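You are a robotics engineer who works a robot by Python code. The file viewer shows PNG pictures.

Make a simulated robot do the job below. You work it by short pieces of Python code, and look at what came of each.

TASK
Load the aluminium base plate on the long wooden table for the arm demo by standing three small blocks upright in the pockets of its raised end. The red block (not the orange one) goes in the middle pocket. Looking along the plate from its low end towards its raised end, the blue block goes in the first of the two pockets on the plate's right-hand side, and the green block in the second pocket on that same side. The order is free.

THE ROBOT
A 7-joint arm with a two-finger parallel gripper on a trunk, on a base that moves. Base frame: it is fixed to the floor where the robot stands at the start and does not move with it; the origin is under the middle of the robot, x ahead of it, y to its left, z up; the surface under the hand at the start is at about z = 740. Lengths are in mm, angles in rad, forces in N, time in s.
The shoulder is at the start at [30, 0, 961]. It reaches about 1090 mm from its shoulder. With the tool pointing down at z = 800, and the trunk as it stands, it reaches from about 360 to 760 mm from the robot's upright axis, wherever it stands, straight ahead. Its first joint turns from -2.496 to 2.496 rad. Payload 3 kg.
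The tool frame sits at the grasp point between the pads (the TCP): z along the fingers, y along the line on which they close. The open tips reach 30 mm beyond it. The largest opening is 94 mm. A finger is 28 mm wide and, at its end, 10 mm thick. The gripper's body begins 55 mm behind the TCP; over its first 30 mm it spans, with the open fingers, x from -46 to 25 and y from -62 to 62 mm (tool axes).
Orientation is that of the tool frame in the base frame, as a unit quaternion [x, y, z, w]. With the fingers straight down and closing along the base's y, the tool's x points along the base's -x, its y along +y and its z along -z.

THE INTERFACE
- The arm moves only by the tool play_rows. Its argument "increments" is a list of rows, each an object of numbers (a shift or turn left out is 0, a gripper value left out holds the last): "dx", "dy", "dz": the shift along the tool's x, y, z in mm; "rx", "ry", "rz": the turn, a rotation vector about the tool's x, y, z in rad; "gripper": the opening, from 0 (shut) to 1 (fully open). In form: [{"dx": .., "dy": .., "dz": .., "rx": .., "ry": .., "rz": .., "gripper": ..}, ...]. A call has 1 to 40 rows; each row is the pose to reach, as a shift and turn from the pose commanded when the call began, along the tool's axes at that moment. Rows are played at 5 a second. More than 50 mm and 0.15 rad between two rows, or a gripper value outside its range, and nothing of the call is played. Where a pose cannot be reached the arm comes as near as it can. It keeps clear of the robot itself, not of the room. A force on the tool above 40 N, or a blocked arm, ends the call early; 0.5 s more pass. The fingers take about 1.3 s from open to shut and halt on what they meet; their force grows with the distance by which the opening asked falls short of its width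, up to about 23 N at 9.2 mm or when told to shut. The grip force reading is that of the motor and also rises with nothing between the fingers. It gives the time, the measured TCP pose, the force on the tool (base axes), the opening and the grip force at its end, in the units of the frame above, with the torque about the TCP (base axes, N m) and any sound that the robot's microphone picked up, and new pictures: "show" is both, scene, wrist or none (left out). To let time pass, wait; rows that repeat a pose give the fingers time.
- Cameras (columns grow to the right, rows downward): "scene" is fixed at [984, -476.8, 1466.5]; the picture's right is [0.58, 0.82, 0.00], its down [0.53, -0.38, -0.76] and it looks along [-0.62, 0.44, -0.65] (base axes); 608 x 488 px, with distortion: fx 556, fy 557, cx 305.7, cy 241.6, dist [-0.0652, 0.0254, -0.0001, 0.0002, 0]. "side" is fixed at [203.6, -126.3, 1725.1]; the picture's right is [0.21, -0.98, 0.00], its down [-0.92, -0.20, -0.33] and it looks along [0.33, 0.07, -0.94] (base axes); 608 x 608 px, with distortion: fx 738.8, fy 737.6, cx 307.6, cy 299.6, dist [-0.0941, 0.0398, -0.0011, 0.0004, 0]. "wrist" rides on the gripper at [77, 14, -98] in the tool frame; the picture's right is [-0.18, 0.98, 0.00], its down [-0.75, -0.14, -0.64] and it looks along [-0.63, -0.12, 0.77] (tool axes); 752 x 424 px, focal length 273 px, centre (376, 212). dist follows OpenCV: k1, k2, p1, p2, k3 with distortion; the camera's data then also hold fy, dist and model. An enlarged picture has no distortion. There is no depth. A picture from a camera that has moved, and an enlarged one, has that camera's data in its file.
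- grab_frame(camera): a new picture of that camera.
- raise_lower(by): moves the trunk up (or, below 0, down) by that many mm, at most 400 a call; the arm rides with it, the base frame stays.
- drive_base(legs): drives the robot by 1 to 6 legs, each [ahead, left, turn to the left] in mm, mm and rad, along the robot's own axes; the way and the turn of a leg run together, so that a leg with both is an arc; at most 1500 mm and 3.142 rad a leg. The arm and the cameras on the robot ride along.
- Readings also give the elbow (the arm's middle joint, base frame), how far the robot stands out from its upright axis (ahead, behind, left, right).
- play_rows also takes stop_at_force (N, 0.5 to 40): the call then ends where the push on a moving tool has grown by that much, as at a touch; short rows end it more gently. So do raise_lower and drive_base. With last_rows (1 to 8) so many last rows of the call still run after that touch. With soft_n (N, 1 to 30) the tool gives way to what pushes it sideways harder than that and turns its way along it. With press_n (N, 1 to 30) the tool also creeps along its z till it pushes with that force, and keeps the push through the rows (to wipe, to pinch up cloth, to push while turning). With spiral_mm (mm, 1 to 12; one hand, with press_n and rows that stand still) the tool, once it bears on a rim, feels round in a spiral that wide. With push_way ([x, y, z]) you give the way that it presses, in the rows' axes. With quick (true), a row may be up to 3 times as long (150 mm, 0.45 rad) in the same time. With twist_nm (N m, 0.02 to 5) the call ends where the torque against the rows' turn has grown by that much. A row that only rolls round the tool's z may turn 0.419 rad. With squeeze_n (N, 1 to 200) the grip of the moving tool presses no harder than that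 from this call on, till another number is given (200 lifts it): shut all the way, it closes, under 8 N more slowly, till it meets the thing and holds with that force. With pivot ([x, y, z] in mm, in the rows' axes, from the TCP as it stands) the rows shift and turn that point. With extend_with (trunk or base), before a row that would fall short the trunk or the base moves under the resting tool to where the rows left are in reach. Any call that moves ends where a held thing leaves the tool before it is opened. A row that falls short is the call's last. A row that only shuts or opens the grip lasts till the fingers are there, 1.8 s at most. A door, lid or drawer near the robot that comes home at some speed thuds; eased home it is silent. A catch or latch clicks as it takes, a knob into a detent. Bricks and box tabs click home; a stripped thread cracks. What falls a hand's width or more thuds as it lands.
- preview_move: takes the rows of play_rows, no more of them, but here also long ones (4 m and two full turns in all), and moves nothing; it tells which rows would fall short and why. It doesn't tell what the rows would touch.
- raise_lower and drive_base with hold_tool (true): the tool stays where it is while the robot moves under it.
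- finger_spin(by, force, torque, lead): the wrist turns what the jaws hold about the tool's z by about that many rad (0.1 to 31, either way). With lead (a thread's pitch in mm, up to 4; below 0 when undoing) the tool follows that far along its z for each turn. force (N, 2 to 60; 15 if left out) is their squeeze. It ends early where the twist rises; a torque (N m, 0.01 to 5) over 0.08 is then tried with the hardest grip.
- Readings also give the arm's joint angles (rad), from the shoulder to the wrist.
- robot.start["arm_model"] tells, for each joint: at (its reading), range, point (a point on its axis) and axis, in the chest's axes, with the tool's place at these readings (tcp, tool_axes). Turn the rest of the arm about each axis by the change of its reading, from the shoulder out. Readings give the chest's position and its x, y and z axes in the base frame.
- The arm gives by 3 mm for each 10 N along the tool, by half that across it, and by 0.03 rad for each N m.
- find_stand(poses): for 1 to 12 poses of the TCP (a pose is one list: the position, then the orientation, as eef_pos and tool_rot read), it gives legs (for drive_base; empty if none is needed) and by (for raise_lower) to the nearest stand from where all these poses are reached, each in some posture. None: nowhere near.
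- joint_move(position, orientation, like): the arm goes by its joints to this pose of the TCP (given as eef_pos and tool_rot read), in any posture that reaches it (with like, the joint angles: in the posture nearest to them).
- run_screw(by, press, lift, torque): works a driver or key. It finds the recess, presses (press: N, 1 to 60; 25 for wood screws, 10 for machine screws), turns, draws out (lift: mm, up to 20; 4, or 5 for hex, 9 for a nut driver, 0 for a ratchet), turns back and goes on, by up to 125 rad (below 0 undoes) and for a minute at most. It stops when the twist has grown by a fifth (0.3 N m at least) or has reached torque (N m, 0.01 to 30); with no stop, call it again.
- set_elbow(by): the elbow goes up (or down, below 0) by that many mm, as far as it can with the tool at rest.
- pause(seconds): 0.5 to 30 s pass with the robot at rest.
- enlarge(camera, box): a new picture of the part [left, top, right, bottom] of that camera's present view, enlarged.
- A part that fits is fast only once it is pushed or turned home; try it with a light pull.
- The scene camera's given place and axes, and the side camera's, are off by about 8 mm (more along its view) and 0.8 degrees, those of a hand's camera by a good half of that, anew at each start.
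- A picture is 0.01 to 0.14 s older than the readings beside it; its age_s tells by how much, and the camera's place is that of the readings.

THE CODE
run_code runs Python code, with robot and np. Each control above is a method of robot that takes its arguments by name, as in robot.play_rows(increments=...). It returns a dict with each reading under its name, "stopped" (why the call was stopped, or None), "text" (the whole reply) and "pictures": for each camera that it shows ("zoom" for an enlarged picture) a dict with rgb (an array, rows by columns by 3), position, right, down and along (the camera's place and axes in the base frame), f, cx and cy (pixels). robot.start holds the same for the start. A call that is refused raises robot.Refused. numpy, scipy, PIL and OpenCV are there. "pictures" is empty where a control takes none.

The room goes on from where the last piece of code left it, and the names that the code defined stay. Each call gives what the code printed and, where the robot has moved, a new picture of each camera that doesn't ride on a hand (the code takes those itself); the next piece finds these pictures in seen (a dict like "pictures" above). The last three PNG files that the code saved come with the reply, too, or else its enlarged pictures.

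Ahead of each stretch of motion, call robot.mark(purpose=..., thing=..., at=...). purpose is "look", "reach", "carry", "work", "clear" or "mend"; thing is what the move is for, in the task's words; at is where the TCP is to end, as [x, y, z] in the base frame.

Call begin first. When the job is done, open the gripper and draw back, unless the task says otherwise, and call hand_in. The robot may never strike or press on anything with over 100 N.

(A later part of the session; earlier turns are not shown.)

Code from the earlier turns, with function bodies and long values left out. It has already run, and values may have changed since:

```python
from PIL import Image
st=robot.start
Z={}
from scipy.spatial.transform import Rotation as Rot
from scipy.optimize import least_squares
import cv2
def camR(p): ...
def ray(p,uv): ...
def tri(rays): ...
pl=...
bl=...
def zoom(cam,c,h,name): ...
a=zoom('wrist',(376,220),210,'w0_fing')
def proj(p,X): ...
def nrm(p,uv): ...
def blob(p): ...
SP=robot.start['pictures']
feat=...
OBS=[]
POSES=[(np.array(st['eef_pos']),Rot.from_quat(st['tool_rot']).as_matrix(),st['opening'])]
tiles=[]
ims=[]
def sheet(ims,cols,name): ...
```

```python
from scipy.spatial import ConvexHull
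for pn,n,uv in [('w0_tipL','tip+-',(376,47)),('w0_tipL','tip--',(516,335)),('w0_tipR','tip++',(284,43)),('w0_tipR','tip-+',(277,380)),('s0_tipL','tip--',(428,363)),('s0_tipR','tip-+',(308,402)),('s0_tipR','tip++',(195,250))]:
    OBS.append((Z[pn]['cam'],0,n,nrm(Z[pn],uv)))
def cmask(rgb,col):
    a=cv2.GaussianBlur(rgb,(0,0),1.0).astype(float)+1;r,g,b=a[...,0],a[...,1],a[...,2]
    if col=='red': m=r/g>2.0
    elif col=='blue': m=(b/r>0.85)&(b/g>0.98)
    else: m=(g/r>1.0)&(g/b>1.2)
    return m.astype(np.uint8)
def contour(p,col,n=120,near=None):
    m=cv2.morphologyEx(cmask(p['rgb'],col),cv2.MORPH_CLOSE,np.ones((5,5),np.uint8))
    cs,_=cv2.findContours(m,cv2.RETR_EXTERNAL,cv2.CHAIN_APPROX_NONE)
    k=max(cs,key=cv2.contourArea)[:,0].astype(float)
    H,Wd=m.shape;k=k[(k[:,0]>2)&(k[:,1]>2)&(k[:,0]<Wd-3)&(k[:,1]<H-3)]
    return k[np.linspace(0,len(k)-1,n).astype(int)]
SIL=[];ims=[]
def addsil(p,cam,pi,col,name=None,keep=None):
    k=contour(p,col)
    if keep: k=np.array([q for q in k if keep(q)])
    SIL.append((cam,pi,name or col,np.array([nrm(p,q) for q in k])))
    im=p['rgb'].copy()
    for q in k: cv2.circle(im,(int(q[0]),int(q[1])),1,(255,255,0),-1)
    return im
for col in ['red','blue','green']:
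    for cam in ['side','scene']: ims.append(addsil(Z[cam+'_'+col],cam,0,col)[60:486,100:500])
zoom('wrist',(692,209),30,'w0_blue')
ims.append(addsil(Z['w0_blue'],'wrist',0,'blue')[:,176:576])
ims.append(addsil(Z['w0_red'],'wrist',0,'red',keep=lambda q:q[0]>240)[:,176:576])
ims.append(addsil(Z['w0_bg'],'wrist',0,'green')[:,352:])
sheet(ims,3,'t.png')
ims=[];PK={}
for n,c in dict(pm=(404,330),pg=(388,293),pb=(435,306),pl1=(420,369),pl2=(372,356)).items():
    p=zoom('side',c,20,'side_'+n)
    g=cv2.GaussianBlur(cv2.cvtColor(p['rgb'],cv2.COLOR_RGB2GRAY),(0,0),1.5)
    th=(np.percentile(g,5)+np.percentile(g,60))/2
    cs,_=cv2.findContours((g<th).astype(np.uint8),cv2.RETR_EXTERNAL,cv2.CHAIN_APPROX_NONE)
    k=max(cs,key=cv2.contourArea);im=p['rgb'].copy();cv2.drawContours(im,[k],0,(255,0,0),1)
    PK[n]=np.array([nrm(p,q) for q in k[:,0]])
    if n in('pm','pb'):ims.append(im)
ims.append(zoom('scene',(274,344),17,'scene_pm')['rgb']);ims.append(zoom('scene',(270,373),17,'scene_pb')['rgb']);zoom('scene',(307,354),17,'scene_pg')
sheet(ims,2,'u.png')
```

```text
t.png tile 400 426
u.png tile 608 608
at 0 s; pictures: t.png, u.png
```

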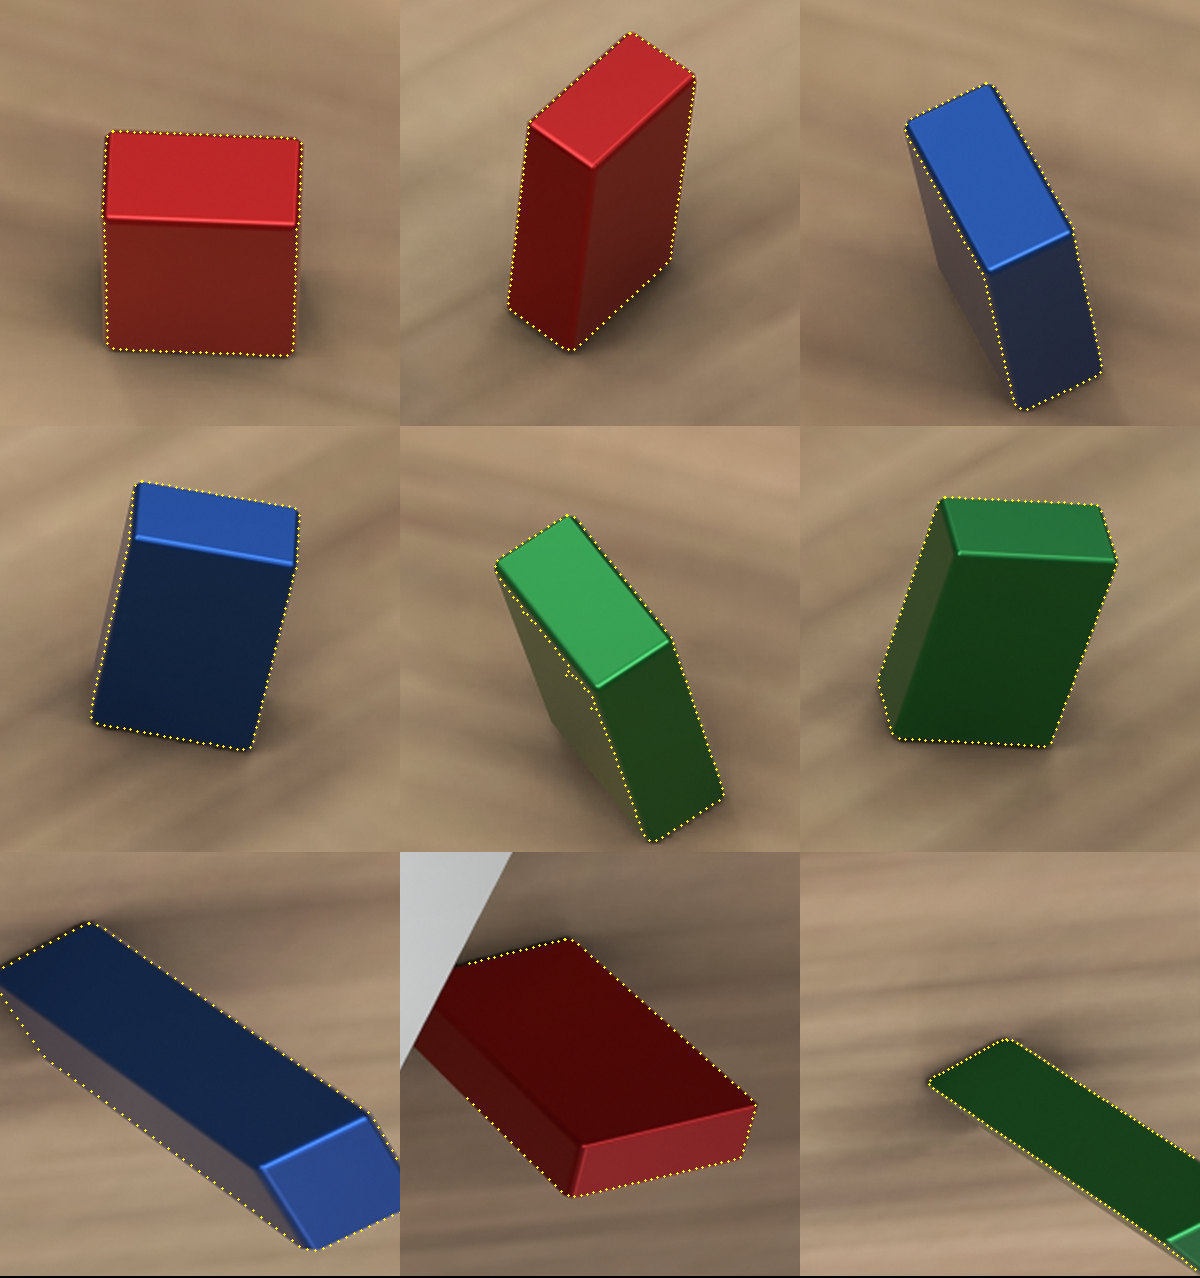

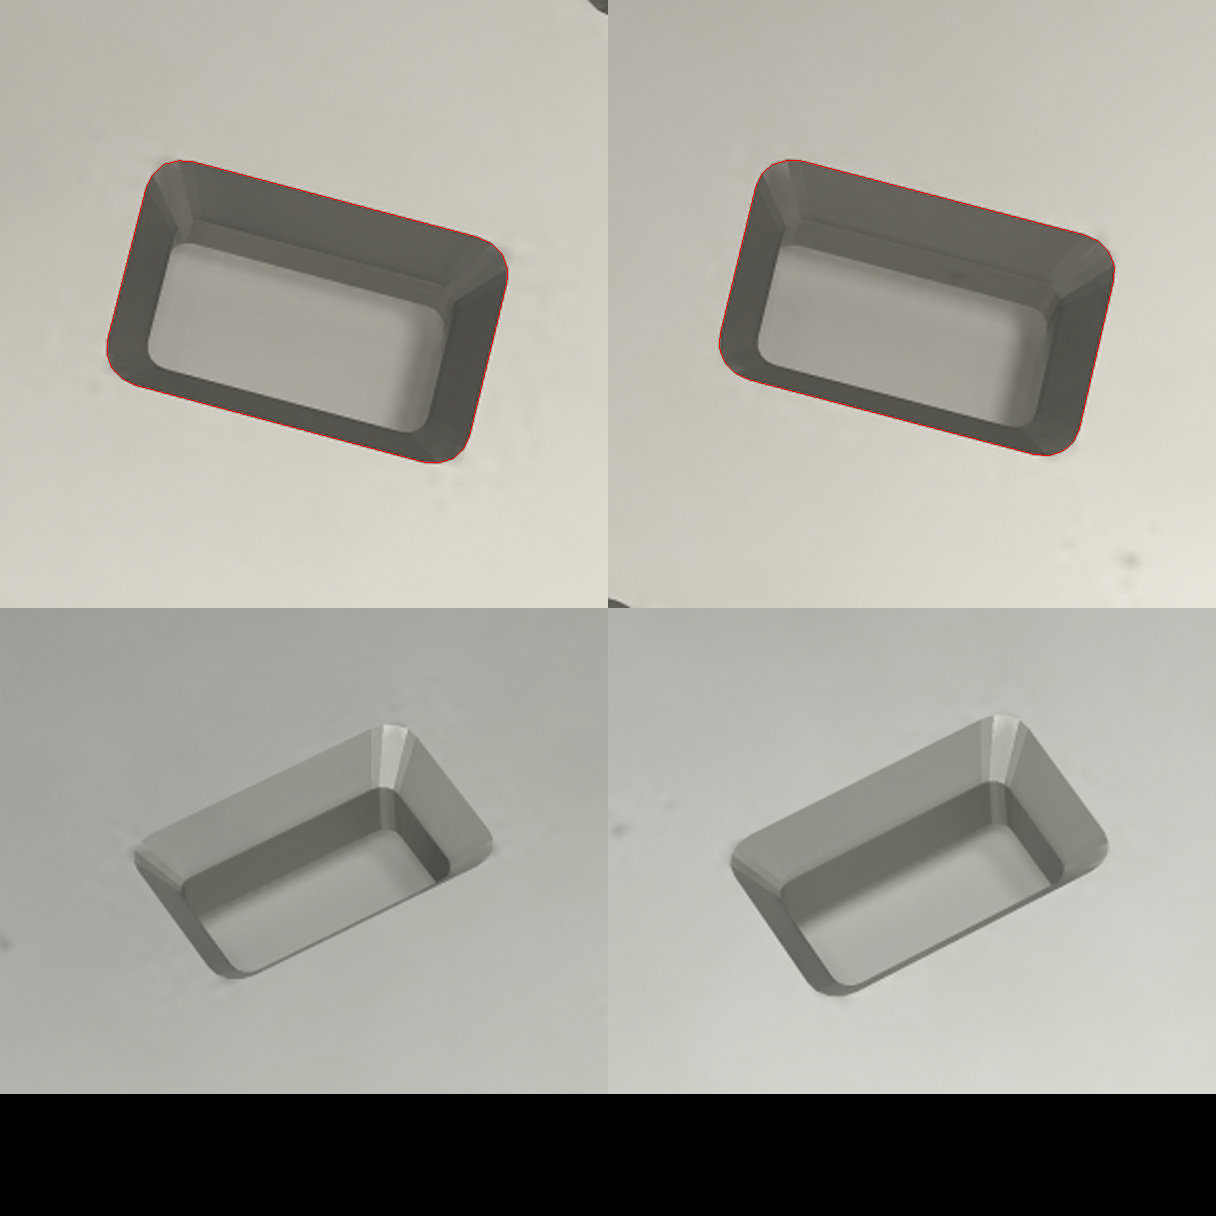

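```python
p0,R0,_=POSES[0]
CAM0={'scene':(np.array(SP['scene']['position'],float),camR(SP['scene'])),'side':(np.array(SP['side']['position'],float),camR(SP['side'])),
'wrist':(R0.T@(SP['wrist']['position']-p0),R0.T@camR(SP['wrist']))}
FOC={'scene':556,'side':738.8,'wrist':273.4}
# parameter table: name -> [value, prior mean, prior sigma]
PAR={}
def par(n,v,s=None):
    v=np.atleast_1d(np.array(v,float));PAR[n]=[v.copy(),v.copy(),np.ones_like(v)*(np.array(s) if s is not None else 1e3)]
par('scene',[0]*6,[6,6,8,.009,.009,.009]);par('side',[0]*6,[6,6,8,.009,.009,.009]);par('wrist',[0]*6,[3,3,4,.005,.005,.005])
par('fs',[0,0,0],.002)
par('zs',[790,765,725]);par('dim',[22.3,11.2,40.5]);par('tip',[13.5,0.5,30],[1,1,1])
for n,v in dict(sA=(594,-130),sB=(586,-266),sC=(426,-256),sD=(434,-120),h1=(460,-390),h2=(530,-390),h3=(495,-410),h4=(495,-460),h5=(460,-480),h6=(530,-480)).items(): par(n,v)
par('red',[602,-45,np.radians(99.7)]);par('blue',[626,77.7,np.radians(40.6)]);par('green',[685,185,np.radians(50)])
par('pose0',[0]*6,[.4,.4,.4,.002,.002,.002])
def getpose(V,i):
    p,R,o=POSES[i];d=V['pose%d'%i];return p+d[:3],Rot.from_rotvec(d[3:]).as_matrix()@R,o
def getcam(V,cam,i):
    p,R=CAM0[cam];d=V[cam];p=p+R@d[:3];R=R@Rot.from_rotvec(d[3:]).as_matrix()
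    if cam=='wrist':
        tp,tR,_=getpose(V,i);p=tp+tR@p;R=tR@R
    return p,R,1+V['fs'][['scene','side','wrist'].index(cam)]
def pn(C,X):
    c=(np.atleast_2d(X)-C[0])@C[1];return C[2]*c[:,:2]/c[:,2:]
SG=np.array([[a,b,c] for a in(-1,1) for b in(-1,1) for c in(-1,1)],float)
def boxv(dim,bv=0.6):
    h=np.array(dim)/2;return np.vstack([SG*(h-bv*(1-np.eye(3)[k])) for k in range(3)])
def Rz(a): return np.array([[np.cos(a),-np.sin(a),0],[np.sin(a),np.cos(a),0],[0,0,1]])
def blockpose(V,n,i):
    b=V[n]
    if n.startswith('held'):
        tp,tR,_=getpose(V,i);return tp+tR@b[:3],tR@Rot.from_rotvec(b[3:]).as_matrix()
    if len(b)==6: return b[:3],Rot.from_rotvec([b[3],b[4],0]).as_matrix()@Rz(b[5])
    return np.array([b[0],b[1],V['zs'][2]+V['dim'][2]/2]),Rz(b[2])
def point(V,n,i):
    if n.startswith('tip'):
        tp,tR,o=getpose(V,i);t=V['tip'];s=lambda c:1 if c=='+' else -1
        return tp+tR@np.array([s(n[3])*t[0],s(n[4])*(o/2+t[1]),t[2]])
    if n.startswith('T_'):
        tp,tR,o=getpose(V,i);return tp+tR@V[n]
    if len(V[n])==3: return V[n]
    return np.array([*V[n],V['zs'][1 if n[0]=='h' else 0]])
RIM=[]
def plane(C,xy,z):
    d=np.c_[np.atleast_2d(xy)/C[2],np.ones(len(np.atleast_2d(xy)))]@C[1].T
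    return C[0]+d*((z-C[0][2])/d[:,2:])
for n,v in dict(pm=(510,-194.6),pg=(556.6,-164.4),pb=(552.4,-229.8),pl1=(461.6,-224),pl2=(466.5,-159)).items():
    par(n,v);k=PK[n];RIM.append(('side',0,n,k[np.linspace(0,len(k)-1,60).astype(int)]))
par('pk',[np.radians(86.5),30,19,3.5])
def resid(V,detail=False):
    out=[];CC={}
    def gc(c,i):
        if (c,i) not in CC: CC[c,i]=getcam(V,c,i)
        return CC[c,i]
    for cam,i,n,xy in OBS:
        r=(pn(gc(cam,i),point(V,n,i))[0]-xy)*FOC[cam]
        s=(0.8 if cam=='wrist' else 0.3) if n.startswith('tip') else (0.25 if n[0]=='h' else 0.12)
        out.append(r/s)
        if detail: print(cam,i,n,r)
    for cam,i,n,k in SIL:
        bp,bR=blockpose(V,n,i);P=pn(gc(cam,i),bp+boxv(V['dim'])@bR.T)*FOC[cam]
        E=ConvexHull(P).equations;d=(k*FOC[cam]@E[:,:2].T+E[:,2]).max(1)
        c=ROB*(2 if cam=='wrist' else 1)
        out.append(np.sign(d)*c*np.sqrt(np.log1p((d/c)**2))/(0.7 if cam!='wrist' else 1.2))
        if detail: print('sil',cam,i,n,np.percentile(d,[10,50,90]))
    for cam,i,n,k in RIM:
        X=plane(gc(cam,i),k,V['zs'][0]);a,L,T,r=V['pk']
        q=np.abs((X[:,:2]-V[n])@Rz(a)[:2,:2])-[L/2-r,T/2-r]
        d=np.linalg.norm(np.maximum(q,0),axis=1)+np.minimum(q.max(1),0)-r
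        out.append(np.sign(d)*ROB*np.sqrt(np.log1p((d/ROB)**2))/0.5)
        if detail: print('rim',cam,i,n,np.percentile(d,[10,50,90]))
    for n,(v,m,s) in PAR.items(): out.append((V[n]-m)/s)
    return np.concatenate(out)
def solve(free=None,robs=(3,0.3),nfev=25):
    global ROB,V
    names=free or list(PAR)
    def un(x):
        V={n:PAR[n][0] for n in PAR};j=0
        for n in names: l=len(PAR[n][0]);V[n]=x[j:j+l];j+=l
        return V
    x=np.concatenate([PAR[n][0] for n in names])
    for ROB in robs:
        r=least_squares(lambda x:resid(un(x)),x,x_scale='jac',max_nfev=nfev);x=r.x
    V=un(x)
    sd=un(np.sqrt(np.diag(np.linalg.inv(r.jac.T@r.jac))))
    for n in names: PAR[n][0]=V[n].copy()
    print('cost',r.cost)
    return {n:sd[n] for n in names}
import time;t=time.time()
sd=solve(robs=(30,3,0.3));print(time.time()-t)
np.set_printoptions(precision=3)
for n in PAR: print(n,V[n],sd[n])
resid(V,True);
```

```text
cost 38.91310840591465
2.890815496444702
scene [ 4.886 -2.459  2.693  0.011 -0.002  0.012] [2.85  1.843 4.878 0.002 0.003 0.002]
side [ 4.219 -0.726 -3.588 -0.001 -0.001 -0.001] [2.583 2.831 4.829 0.003 0.002 0.003]
wrist [ 1.91  -7.504  1.67  -0.001 -0.002  0.006] [0.435 0.716 1.218 0.002 0.002 0.002]
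fs [ 0. -0.  0.] [0.002 0.002 0.002]
zs [805.333 780.173 739.609] [1.673 1.806 2.078]
dim [22.321 11.249 40.204] [0.204 0.163 0.377]
tip [13.77   0.561 29.468] [0.225 0.337 0.958]
sA [ 591.29  -130.654] [1.898 1.867]
sB [ 582.763 -264.704] [1.708 1.179]
sC [ 424.214 -254.653] [0.877 1.   ]
sD [ 432.697 -120.578] [1.158 1.79 ]
h1 [ 458.294 -396.629] [0.978 0.642]
h2 [ 532.053 -401.298] [1.384 0.798]
h3 [ 493.665 -422.919] [1.171 0.745]
h4 [ 490.51  -472.777] [1.191 0.909]
h5 [ 452.088 -494.413] [1.016 0.951]
h6 [ 525.846 -499.075] [1.396 1.073]
red [598.573 -46.951   1.739] [2.069 2.378 0.014]
blue [623.51   74.592   0.684] [2.411 3.149 0.013]
green [682.15 181.08   0.87] [2.906 3.876 0.013]
pose0 [-0.007 -0.006 -0.013 -0.    -0.    -0.   ] [0.399 0.399 0.399 0.002 0.002 0.002]
pm [ 507.183 -194.082] [1.357 1.416]
pg [ 553.575 -164.5  ] [1.644 1.635]
pb [ 548.988 -228.926] [1.544 1.291]
pl1 [ 459.259 -223.04 ] [1.082 1.207]
pl2 [ 464.316 -158.92 ] [1.208 1.575]
pk [ 1.508 32.09  21.066  3.475] [0.005 0.231 0.156 0.249]
scene 0 sA [ 0.002 -0.002]
scene 0 sB [0.022 0.016]
scene 0 sC [0.001 0.003]
scene 0 sD [-0.    -0.051]
scene 0 h1 [-0.013  0.022]
scene 0 h2 [-0.01  -0.013]
scene 0 h3 [-0.047 -0.038]
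scene 0 h4 [-0.017 -0.011]
scene 0 h5 [-0.01   0.054]
scene 0 h6 [0.002 0.014]
side 0 sA [ 0.038 -0.001]
side 0 sB [0.005 0.025]
side 0 sC [-0.028 -0.011]
side 0 sD [-0.007 -0.014]
side 0 h1 [-0.01  -0.006]
side 0 h2 [0.    0.012]
side 0 h3 [0.005 0.001]
wrist 0 sA [0.037 0.002]
wrist 0 sC [-0.028 -0.012]
wrist 0 sD [-0.021  0.001]
wrist 0 h1 [ 0.008 -0.02 ]
wrist 0 h2 [0.011 0.037]
wrist 0 h3 [0.04  0.053]
wrist 0 h4 [0.014 0.015]
wrist 0 h5 [ 0.032 -0.059]
wrist 0 h6 [ 0.004 -0.021]
wrist 0 tip+- [-0.359 -0.62 ]
wrist 0 tip-- [ 0.118 -0.258]
wrist 0 tip++ [0.04  0.059]
wrist 0 tip-+ [0.111 0.602]
scene 0 tip-- [ 0.051 -0.024]
scene 0 tip-+ [-0.232 -0.166]
scene 0 tip++ [0.261 0.243]
sil side 0 red [-0.148 -0.002  0.072]
sil scene 0 red [-0.075  0.005  0.059]
sil side 0 blue [-1.812 -0.021  0.125]
sil scene 0 blue [-0.272 -0.005  0.098]
sil side 0 green [-2.657 -0.034  0.07 ]
sil scene 0 green [-0.009  0.048  0.13 ]
sil wrist 0 blue [-0.055  0.013  0.092]
sil wrist 0 red [-0.123 -0.048  0.219]
sil wrist 0 green [-0.155 -0.039  0.069]
rim side 0 pm [-0.046 -0.012  0.025]
rim side 0 pg [-0.026  0.009  0.049]
rim side 0 pb [-0.022  0.017  0.047]
rim side 0 pl1 [-0.037 -0.005  0.028]
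rim side 0 pl2 [-0.041 -0.008  0.019]
at 0 s; pictures: none, as the robot has not moved
```

```python
from scipy.spatial.transform import Slerp
from math import comb
def Rtool(yaw):  # fingers down, closing across a block whose long side has this yaw; camera on the -long side
    x=-np.array([np.cos(yaw),np.sin(yaw),0]);z=np.array([0,0,-1.]);return np.stack([x,np.cross(z,x),z],1)
CUR=dict(p=np.array(st['eef_pos']),R=Rot.from_quat(st['tool_rot']).as_matrix(),o=st['opening'])
def upd(r):
    CUR.update(p=np.array(r['eef_pos']),R=Rot.from_quat(r['tool_rot']).as_matrix(),o=r['opening']);print(r['text']);return r
def row(p,R,g=None):
    d=CUR['R'].T@(p-CUR['p']);w=Rot.from_matrix(CUR['R'].T@R).as_rotvec()
    r=dict(zip(['dx','dy','dz','rx','ry','rz'],map(float,[*d,*w])))
    if g is not None:r['gripper']=float(g)
    return r
def path(ctrl,R1,g0=None,g1=None,vmax=42,wmax=0.13,turn=(0,1),grip=(0,1),nmin=3):
    C=np.array([CUR['p']]+[np.array(c,float) for c in ctrl]);n=len(C)-1
    u=np.linspace(0,1,600);B=sum(comb(n,i)*(u**i*(1-u)**(n-i))[:,None]*C[i] for i in range(n+1))
    s=np.r_[0,np.cumsum(np.linalg.norm(np.diff(B,axis=0),axis=1))];s/=s[-1]
    sl=Slerp([0,1],Rot.from_matrix([CUR['R'],R1]))
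    for N in range(nmin,41):
        t=np.linspace(0,1,N+1);a=0.28
        f=np.where(t<a,t*t/(2*a),np.where(t>1-a,1-a-(1-t)**2/(2*a),t-a/2))/(1-a)
        P=np.stack([np.interp(f,s,B[:,k]) for k in range(3)],1)
        Rs=sl(np.clip((f-turn[0])/(turn[1]-turn[0]),0,1))
        if np.linalg.norm(np.diff(P,axis=0),axis=1).max()<=vmax and (Rs[:-1].inv()*Rs[1:]).magnitude().max()<=wmax:break
    G=[None]*(N+1) if g1 is None else g0+(g1-g0)*np.clip((f-grip[0])/(grip[1]-grip[0]),0,1)
    return [row(P[i],Rs[i].as_matrix(),G[i]) for i in range(1,N+1)],P
poses=[]
for n in ['red','blue','green']:
    for z in (790,900): poses.append([*V[n][:2],z,*Rot.from_matrix(Rtool(V[n][2])).as_quat()])
for n in ['pm','pb','pg']:
    for z in (845,920): poses.append([*V[n][:2],z,*Rot.from_matrix(Rtool(V['pk'][0])).as_quat()])
print(robot.find_stand(poses=[[float(a) for a in q] for q in poses])['text'])
b=V['red']
rows,P=path([[520,-150,980],[b[0],b[1],940],[b[0],b[1],845]],Rtool(b[2]),1,0.4);print(P)
print(robot.preview_move(increments=rows)['text'])
seq=[1,0,1,7,6,7,3,2,3,9,8,9,5,4,5,11,10,11]
print(robot.preview_move(increments=[row(np.array(poses[i][:3]),Rot.from_quat(poses[i][3:]).as_matrix()) for i in seq])['text'])
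```

```text
legs: []
by: 0.0
[[ 333.3   -387.8   1004.3  ]
 [ 335.384 -385.145 1004.027]
 [ 341.636 -377.181 1003.195]
 [ 352.049 -363.909 1001.754]
 [ 366.616 -345.333  999.616]
 [ 385.322 -321.459  996.63 ]
 [ 407.183 -293.528  992.734]
 [ 429.202 -265.362  988.264]
 [ 451.146 -237.254  983.121]
 [ 472.987 -209.238  977.114]
 [ 494.677 -181.371  969.973]
 [ 516.129 -153.761  961.294]
 [ 537.176 -126.617  950.445]
 [ 557.456 -100.399  936.377]
 [ 575.923  -76.457  917.541]
 [ 588.864  -59.628  895.815]
 [ 595.571  -50.878  874.921]
 [ 598.009  -47.689  858.502]
 [ 598.539  -46.995  848.386]
 [ 598.573  -46.951  845.   ]]
every row is in reach
every row is in reach
at 0 s; pictures: scene, side
```

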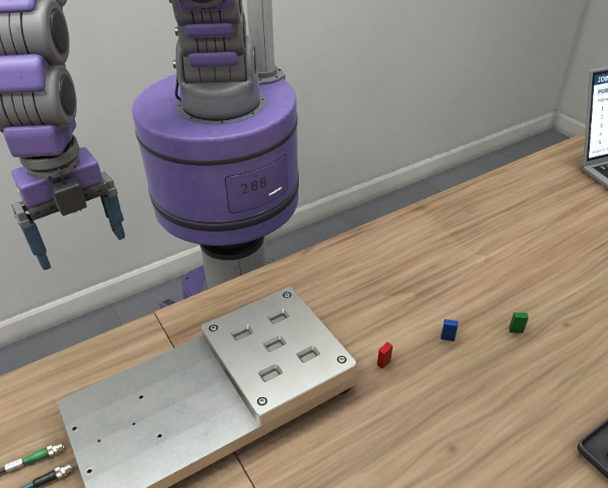

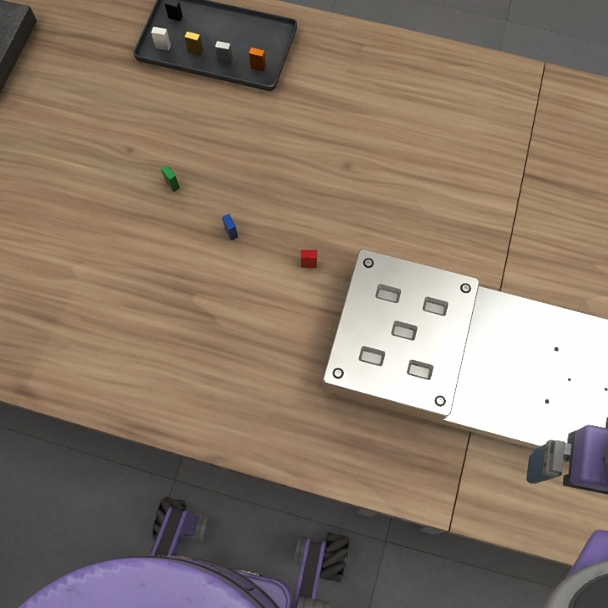

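```python
robot.mark(purpose='reach',thing='red block',at=[float(b[0]),float(b[1]),790.])
r=upd(robot.play_rows(increments=rows,show='wrist'))
Image.fromarray(r['pictures']['wrist']['rgb']).save('w.png')
```

```text
t: 4.8
eef_pos: [597.3, -45.4, 847.7]
tool_rot: [0.764, -0.645, 0.003, 0.002]
force: [0.4, 1.0, 0.5]
ft_torque: [0.01, 0.0, -0.02]
opening: 38.1
gripper_force: 0.0
joint angles: [-0.298, 0.312, 0.356, 0.321, -0.539, 0.288, -1.677]
elbow: [441.4, -52.4, 1250.8]
joints allow a turn about the tool's z of: [4.712, -1.222]
trunk travel left (down, up): [-53.0, 337.0]
robot x, y, heading: [-1.3, -0.7, -0.001]
stands out: [651.0, 265.0, 235.0, 235.0]
chest position: [1.9, 1.4, 1044.9]
chest axes: [[1.0, 0.0, -0.0028], [0.0, 1.0, -0.0003], [0.0028, 0.0003, 1.0]]
at 5 s; pictures: scene, side, w.png
```

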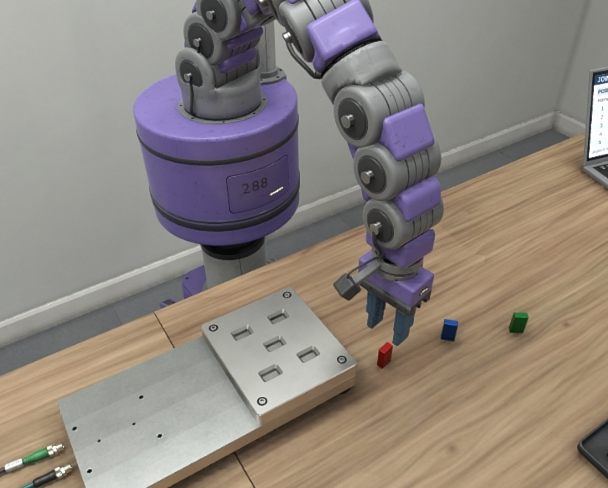

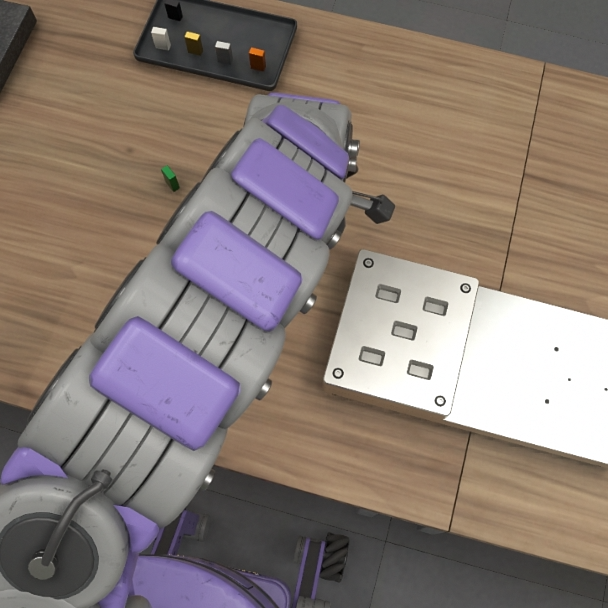

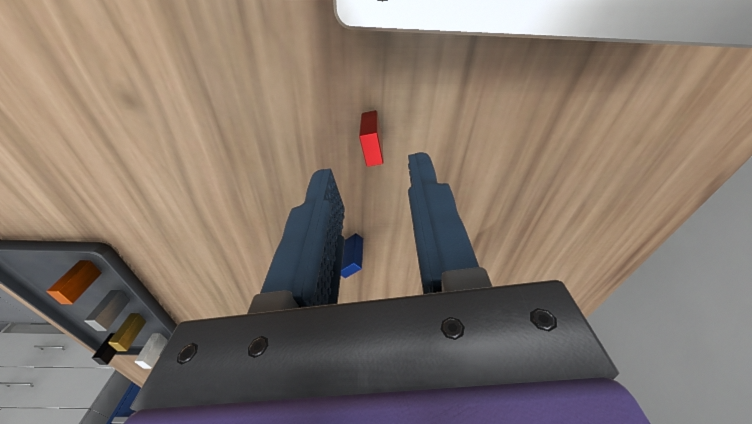

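```python
g=robot.grab_frame(camera='wrist');print(g['text'])
def posefromcam(p):
    cR=camR(p);tR=cR@CAM0['wrist'][1].T;return np.array(p['position'])-tR@CAM0['wrist'][0],tR
tp,tR=posefromcam(g['pictures']['wrist']);print(tp,Rot.from_matrix(tR).as_quat())
print(posefromcam(r['pictures']['wrist'])[0])
a=zoom('wrist',(371,139),62,'w1_red');b_=zoom('wrist',(352,255),50,'w1_blue');c=zoom('wrist',(372,185),75,'w1_tips')
d=zoom('scene',(388,333),28,'s1_tips')
sheet([a['rgb'],b_['rgb'],c['rgb'],d['rgb']],2,'t.png')
```

```text
taken
[596.972 -47.149 845.194] [ 0.764 -0.646  0.001  0.004]
[596.972 -47.149 845.194]
t.png tile 752 486
at 5 s; pictures: t.png
```

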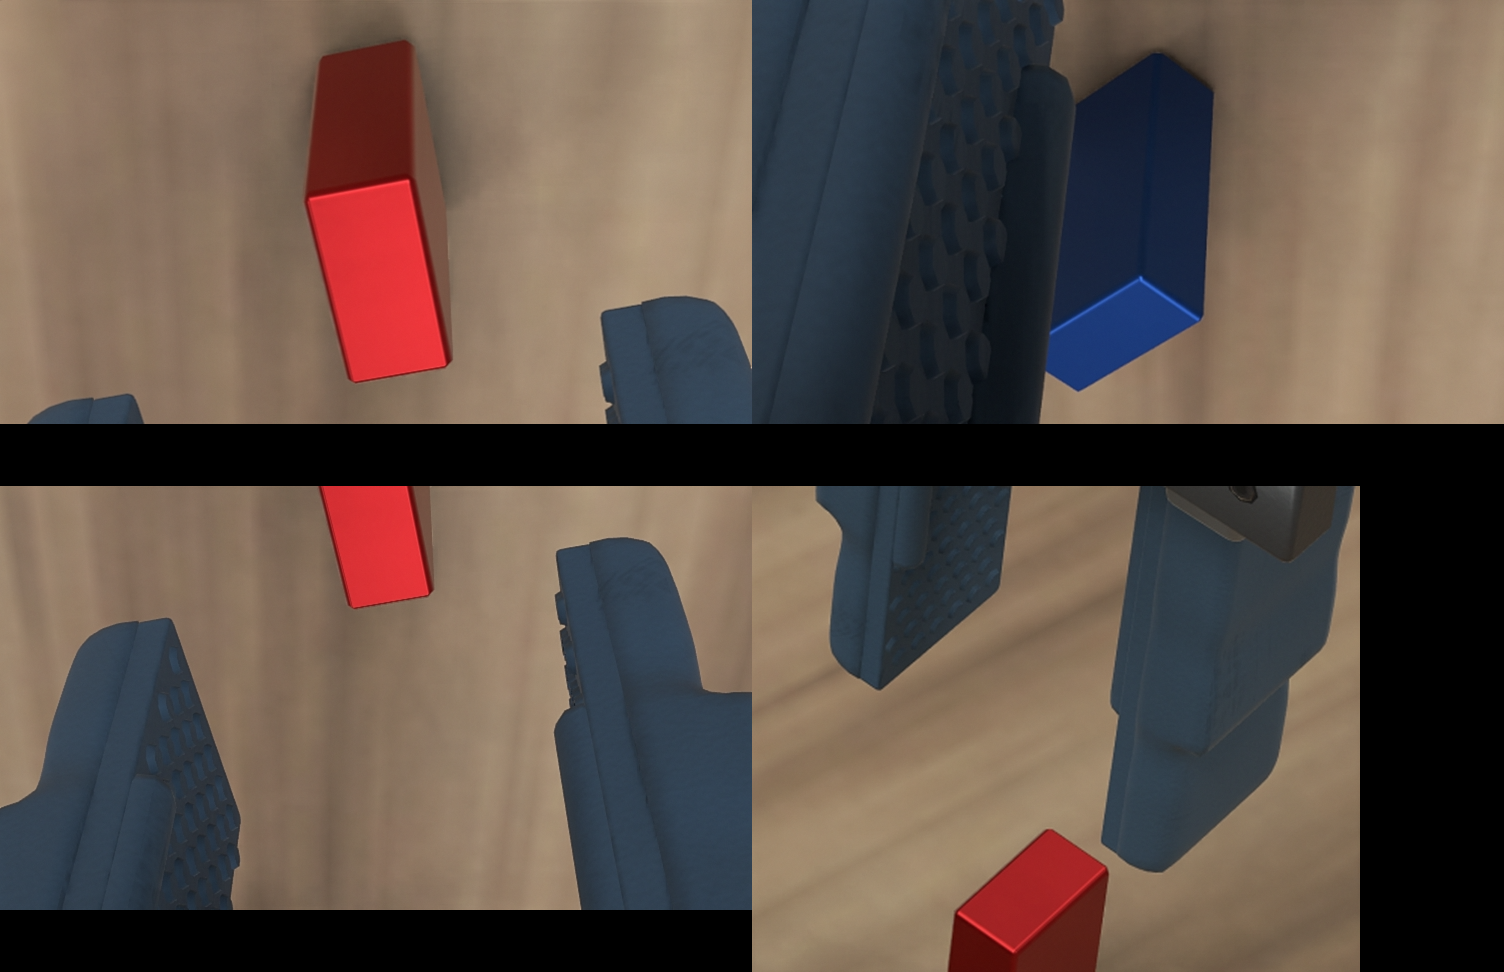

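```python
def newpose(o=None):
    g=robot.grab_frame(camera='wrist')['pictures']['wrist'];tp,tR=posefromcam(g)
    POSES.append((tp,tR,CUR['o'] if o is None else o));i=len(POSES)-1;par('pose%d'%i,[0]*6,[.8,.8,.8,.003,.003,.003]);V['pose%d'%i]=PAR['pose%d'%i][0]
    print('pose',i,tp,Rot.from_matrix(tR).as_quat());return i
i=newpose();PAR['pose0'][2][:]=[.8,.8,.8,.003,.003,.003]
def addobs(i,l):
    for pn_,n,uv in l: OBS.append((Z[pn_]['cam'],i,n,nrm(Z[pn_],uv)))
addobs(i,[('s1_tips','tip++',(128,204)),('s1_tips','tip-+',(247,103)),('s1_tips','tip+-',(349,355)),('w1_tips','tip+-',(171,131)),('w1_tips','tip--',(241,334)),('w1_tips','tip++',(556,64))])
im1=addsil(Z['w1_red'],'wrist',i,'red')
def seg(a,b,n=12): return [np.array(a)+(np.array(b)-a)*t for t in np.linspace(.12,.88,n)]
k=seg((325,103),(406,50))+seg((406,50),(462,92))+seg((462,92),(451,320))+seg((451,320),(326,391))+seg((326,391),(294,370),5)
SIL.append(('wrist',i,'blue',np.array([nrm(Z['w1_blue'],q) for q in k])))
sd=solve(robs=(10,2,0.3))
for n in ['scene','side','wrist','zs','dim','tip','red','blue','green','pm','pb','pg','pk','pose0','pose1']: print(n,V[n],sd[n])
import io,contextlib
def detail(i):
    s=io.StringIO()
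    with contextlib.redirect_stdout(s): resid(V,True)
    print('\n'.join(l for l in s.getvalue().split('\n') if ' %d '%i in l.split('[')[0]))
detail(1)
tp,tR,_=getpose(V,i);bp,bR=blockpose(V,'red',i);print(tp,tR,tR.T@(bp-tp))
```

```text
pose 1 [596.972 -47.149 845.194] [ 0.764 -0.646  0.001  0.004]
cost 53.60656077518113
scene [ 4.623 -2.042  2.839  0.01  -0.002  0.013] [1.922 1.78  2.419 0.002 0.002 0.002]
side [ 3.736 -0.259 -2.813 -0.     0.    -0.   ] [2.105 2.63  2.864 0.003 0.002 0.002]
wrist [ 2.025 -7.561  1.431 -0.001 -0.003  0.007] [0.399 0.713 0.959 0.002 0.002 0.002]
zs [804.922 779.893 739.083] [1.184 1.229 1.298]
dim [22.301 11.136 40.256] [0.147 0.131 0.268]
tip [13.691  0.661 29.445] [0.158 0.153 0.948]
red [598.593 -47.651   1.73 ] [0.753 0.81  0.01 ]
blue [623.53   73.756   0.682] [0.919 1.047 0.012]
green [682.224 180.134   0.866] [1.132 1.315 0.013]
pm [ 507.108 -194.63 ] [0.615 0.626]
pb [ 548.892 -229.493] [0.64  0.641]
pg [ 553.498 -165.091] [0.646 0.662]
pk [ 1.507 32.079 21.061  3.474] [0.005 0.131 0.094 0.249]
pose0 [-0.131 -0.293 -0.471 -0.001  0.     0.   ] [0.727 0.733 0.645 0.002 0.002 0.002]
pose1 [ 0.111  0.266  0.434  0.001  0.001 -0.001] [0.729 0.733 0.654 0.002 0.003 0.002]
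scene 1 tip++ [-0.059 -0.041]
scene 1 tip-+ [ 0.088 -0.191]
scene 1 tip+- [-0.182  0.021]
wrist 1 tip+- [ 0.116 -0.141]
wrist 1 tip-- [ 0.102 -0.26 ]
wrist 1 tip++ [-0.479  0.077]
sil wrist 1 red [-2.738 -0.134  0.028]
sil wrist 1 blue [-0.096  0.022  0.258]
[597.083 -46.883 845.628] [[ 0.165 -0.986 -0.004]
 [-0.986 -0.165 -0.006]
 [ 0.005  0.005 -1.   ]] [ 0.556 -1.827 86.413]
at 5 s; pictures: none, as the robot has not moved
```

```python
CUR.update(p=tp,R=tR)
def play(rows,pend,Rend,**kw):
    r=robot.play_rows(increments=rows,**kw);print(r['text']);print('stopped:',r['stopped'])
    CUR.update(p=np.array(pend,float),R=Rend,o=r['opening']);return r
b=V['red'];tgt=np.array([b[0],b[1],789.]);Rg=Rtool(b[2])
rows,P=path([[b[0],b[1],825],tgt],Rg,vmax=18)
rows+=[row(tgt,Rg,0.0)]
r=play(rows,tgt,Rg,show='wrist')
i=newpose()
a=zoom('wrist',(378,175),100,'w2');d=zoom('scene',(385,352),28,'s2')
sheet([a['rgb'],d['rgb']],2,'t.png')
```

```text
t: 6.8
eef_pos: [600.2, -45.9, 788.4]
tool_rot: [0.763, -0.646, 0.001, -0.002]
force: [0.2, 0.7, 1.2]
ft_torque: [-0.02, 0.02, -0.02]
opening: 11.1
gripper_force: 23.1
joint angles: [-0.323, 0.358, 0.372, 0.309, -0.476, 0.257, -1.742]
elbow: [454.2, -49.9, 1205.4]
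joints allow a turn about the tool's z of: [4.887, -1.222]
trunk travel left (down, up): [-53.0, 337.0]
robot x, y, heading: [-1.3, -0.7, -0.001]
stands out: [651.0, 265.0, 235.0, 235.0]
chest position: [2.0, 1.5, 1044.9]
chest axes: [[1.0, 0.0, -0.0028], [0.0, 1.0, -0.0004], [0.0028, 0.0004, 1.0]]
stopped: None
pose 2 [599.167 -47.763 789.853] [ 0.764 -0.646 -0.001 -0.002]
t.png tile 752 486
at 7 s; pictures: scene, side, t.png
```

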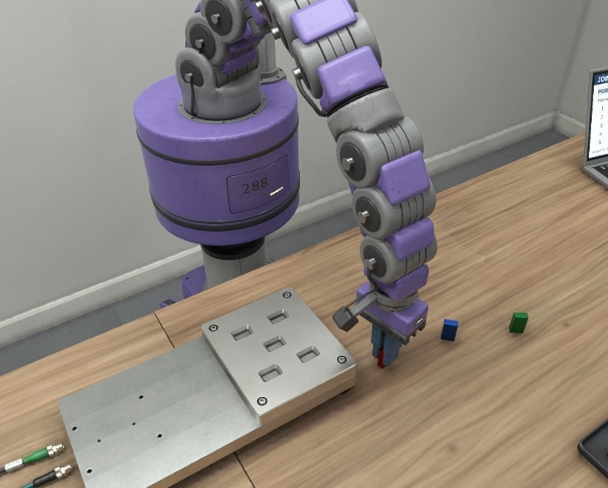

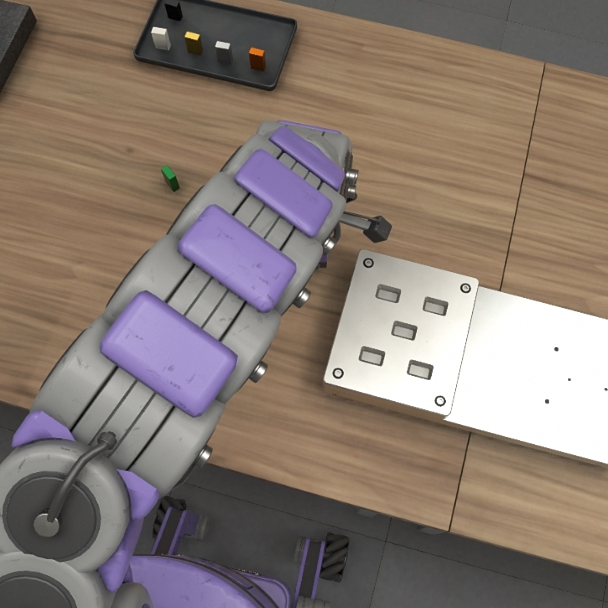

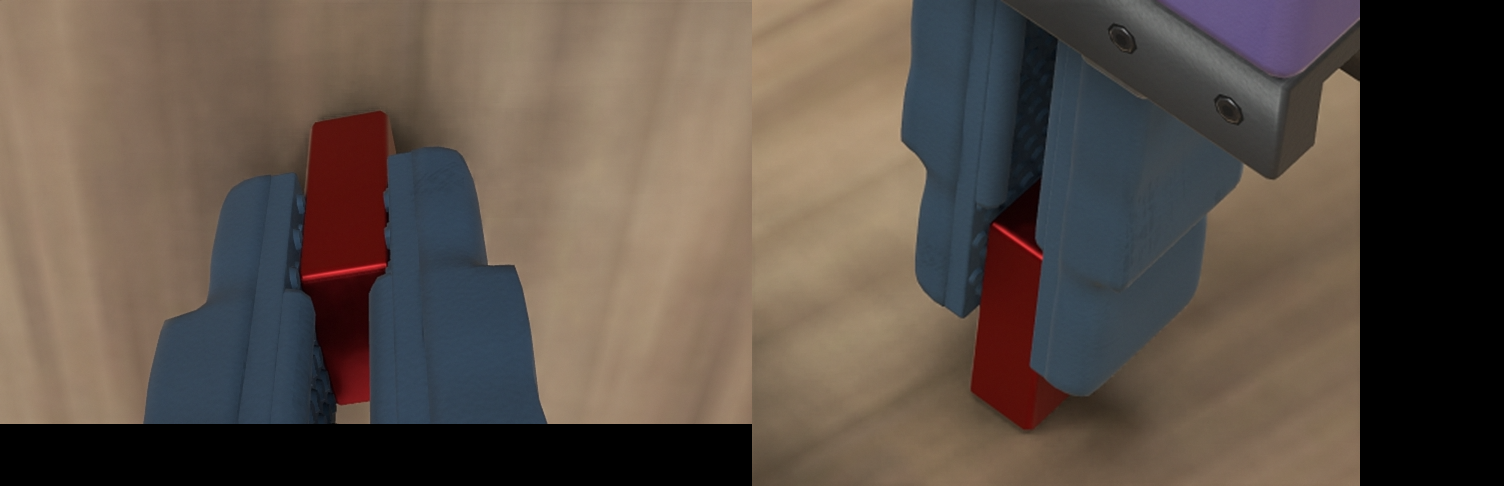

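```python
b=V['red'];q=V['pm'];tgt=np.array([q[0],q[1],866.]);Rp=Rtool(V['pk'][0])
rows,P=path([[b[0],b[1],925],[q[0],q[1],945],tgt],Rp,vmax=30,turn=(0.15,0.85));print(P)
assert all(p[2]>875 for p in P if -150<p[1]<-90)
robot.mark(purpose='carry',thing='red block',at=[float(q[0]),float(q[1]),846.])
r=play(rows,tgt,Rp)
i=newpose()
a=zoom('wrist',(372,140),80,'w3');d=zoom('scene',(274,332),28,'s3');e=zoom('wrist',(376,212),376,'w3full');f=zoom('side',(404,320),50,'d3')
sheet([a['rgb'],d['rgb'],e['rgb'],f['rgb']],2,'t.png')
```

```text
[[ 598.593  -47.651  789.   ]
 [ 598.566  -47.694  792.979]
 [ 598.158  -48.349  804.888]
 [ 596.297  -51.338  824.45 ]
 [ 591.143  -59.62   849.925]
 [ 582.421  -73.632  873.636]
 [ 570.848  -92.225  892.482]
 [ 557.211 -114.135  905.483]
 [ 542.318 -138.062  911.831]
 [ 527.108 -162.498  910.022]
 [ 514.317 -183.048  897.926]
 [ 508.482 -192.422  881.621]
 [ 507.188 -194.502  869.975]
 [ 507.108 -194.63   866.   ]]
t: 10.5
eef_pos: [509.3, -193.9, 864.5]
tool_rot: [-0.686, 0.728, 0.001, 0.003]
force: [0.2, -0.5, -1.7]
ft_torque: [-0.02, 0.01, 0.02]
opening: 11.1
gripper_force: 22.5
joint angles: [0.049, 0.251, 0.4, 0.396, -0.805, 0.265, -1.548]
elbow: [359.3, -187.9, 1278.3]
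joints allow a turn about the tool's z of: [5.236, -1.396]
trunk travel left (down, up): [-53.0, 337.0]
robot x, y, heading: [-1.3, -0.7, -0.001]
stands out: [560.0, 265.0, 235.0, 298.0]
chest position: [1.8, -1.5, 1043.9]
chest axes: [[1.0, 0.0, -0.0024], [0.0, 1.0, 0.0008], [0.0024, -0.0008, 1.0]]
stopped: None
pose 3 [ 507.747 -194.061  864.872] [-0.686  0.728  0.001  0.002]
t.png tile 752 608
at 11 s; pictures: scene, side, t.png
```

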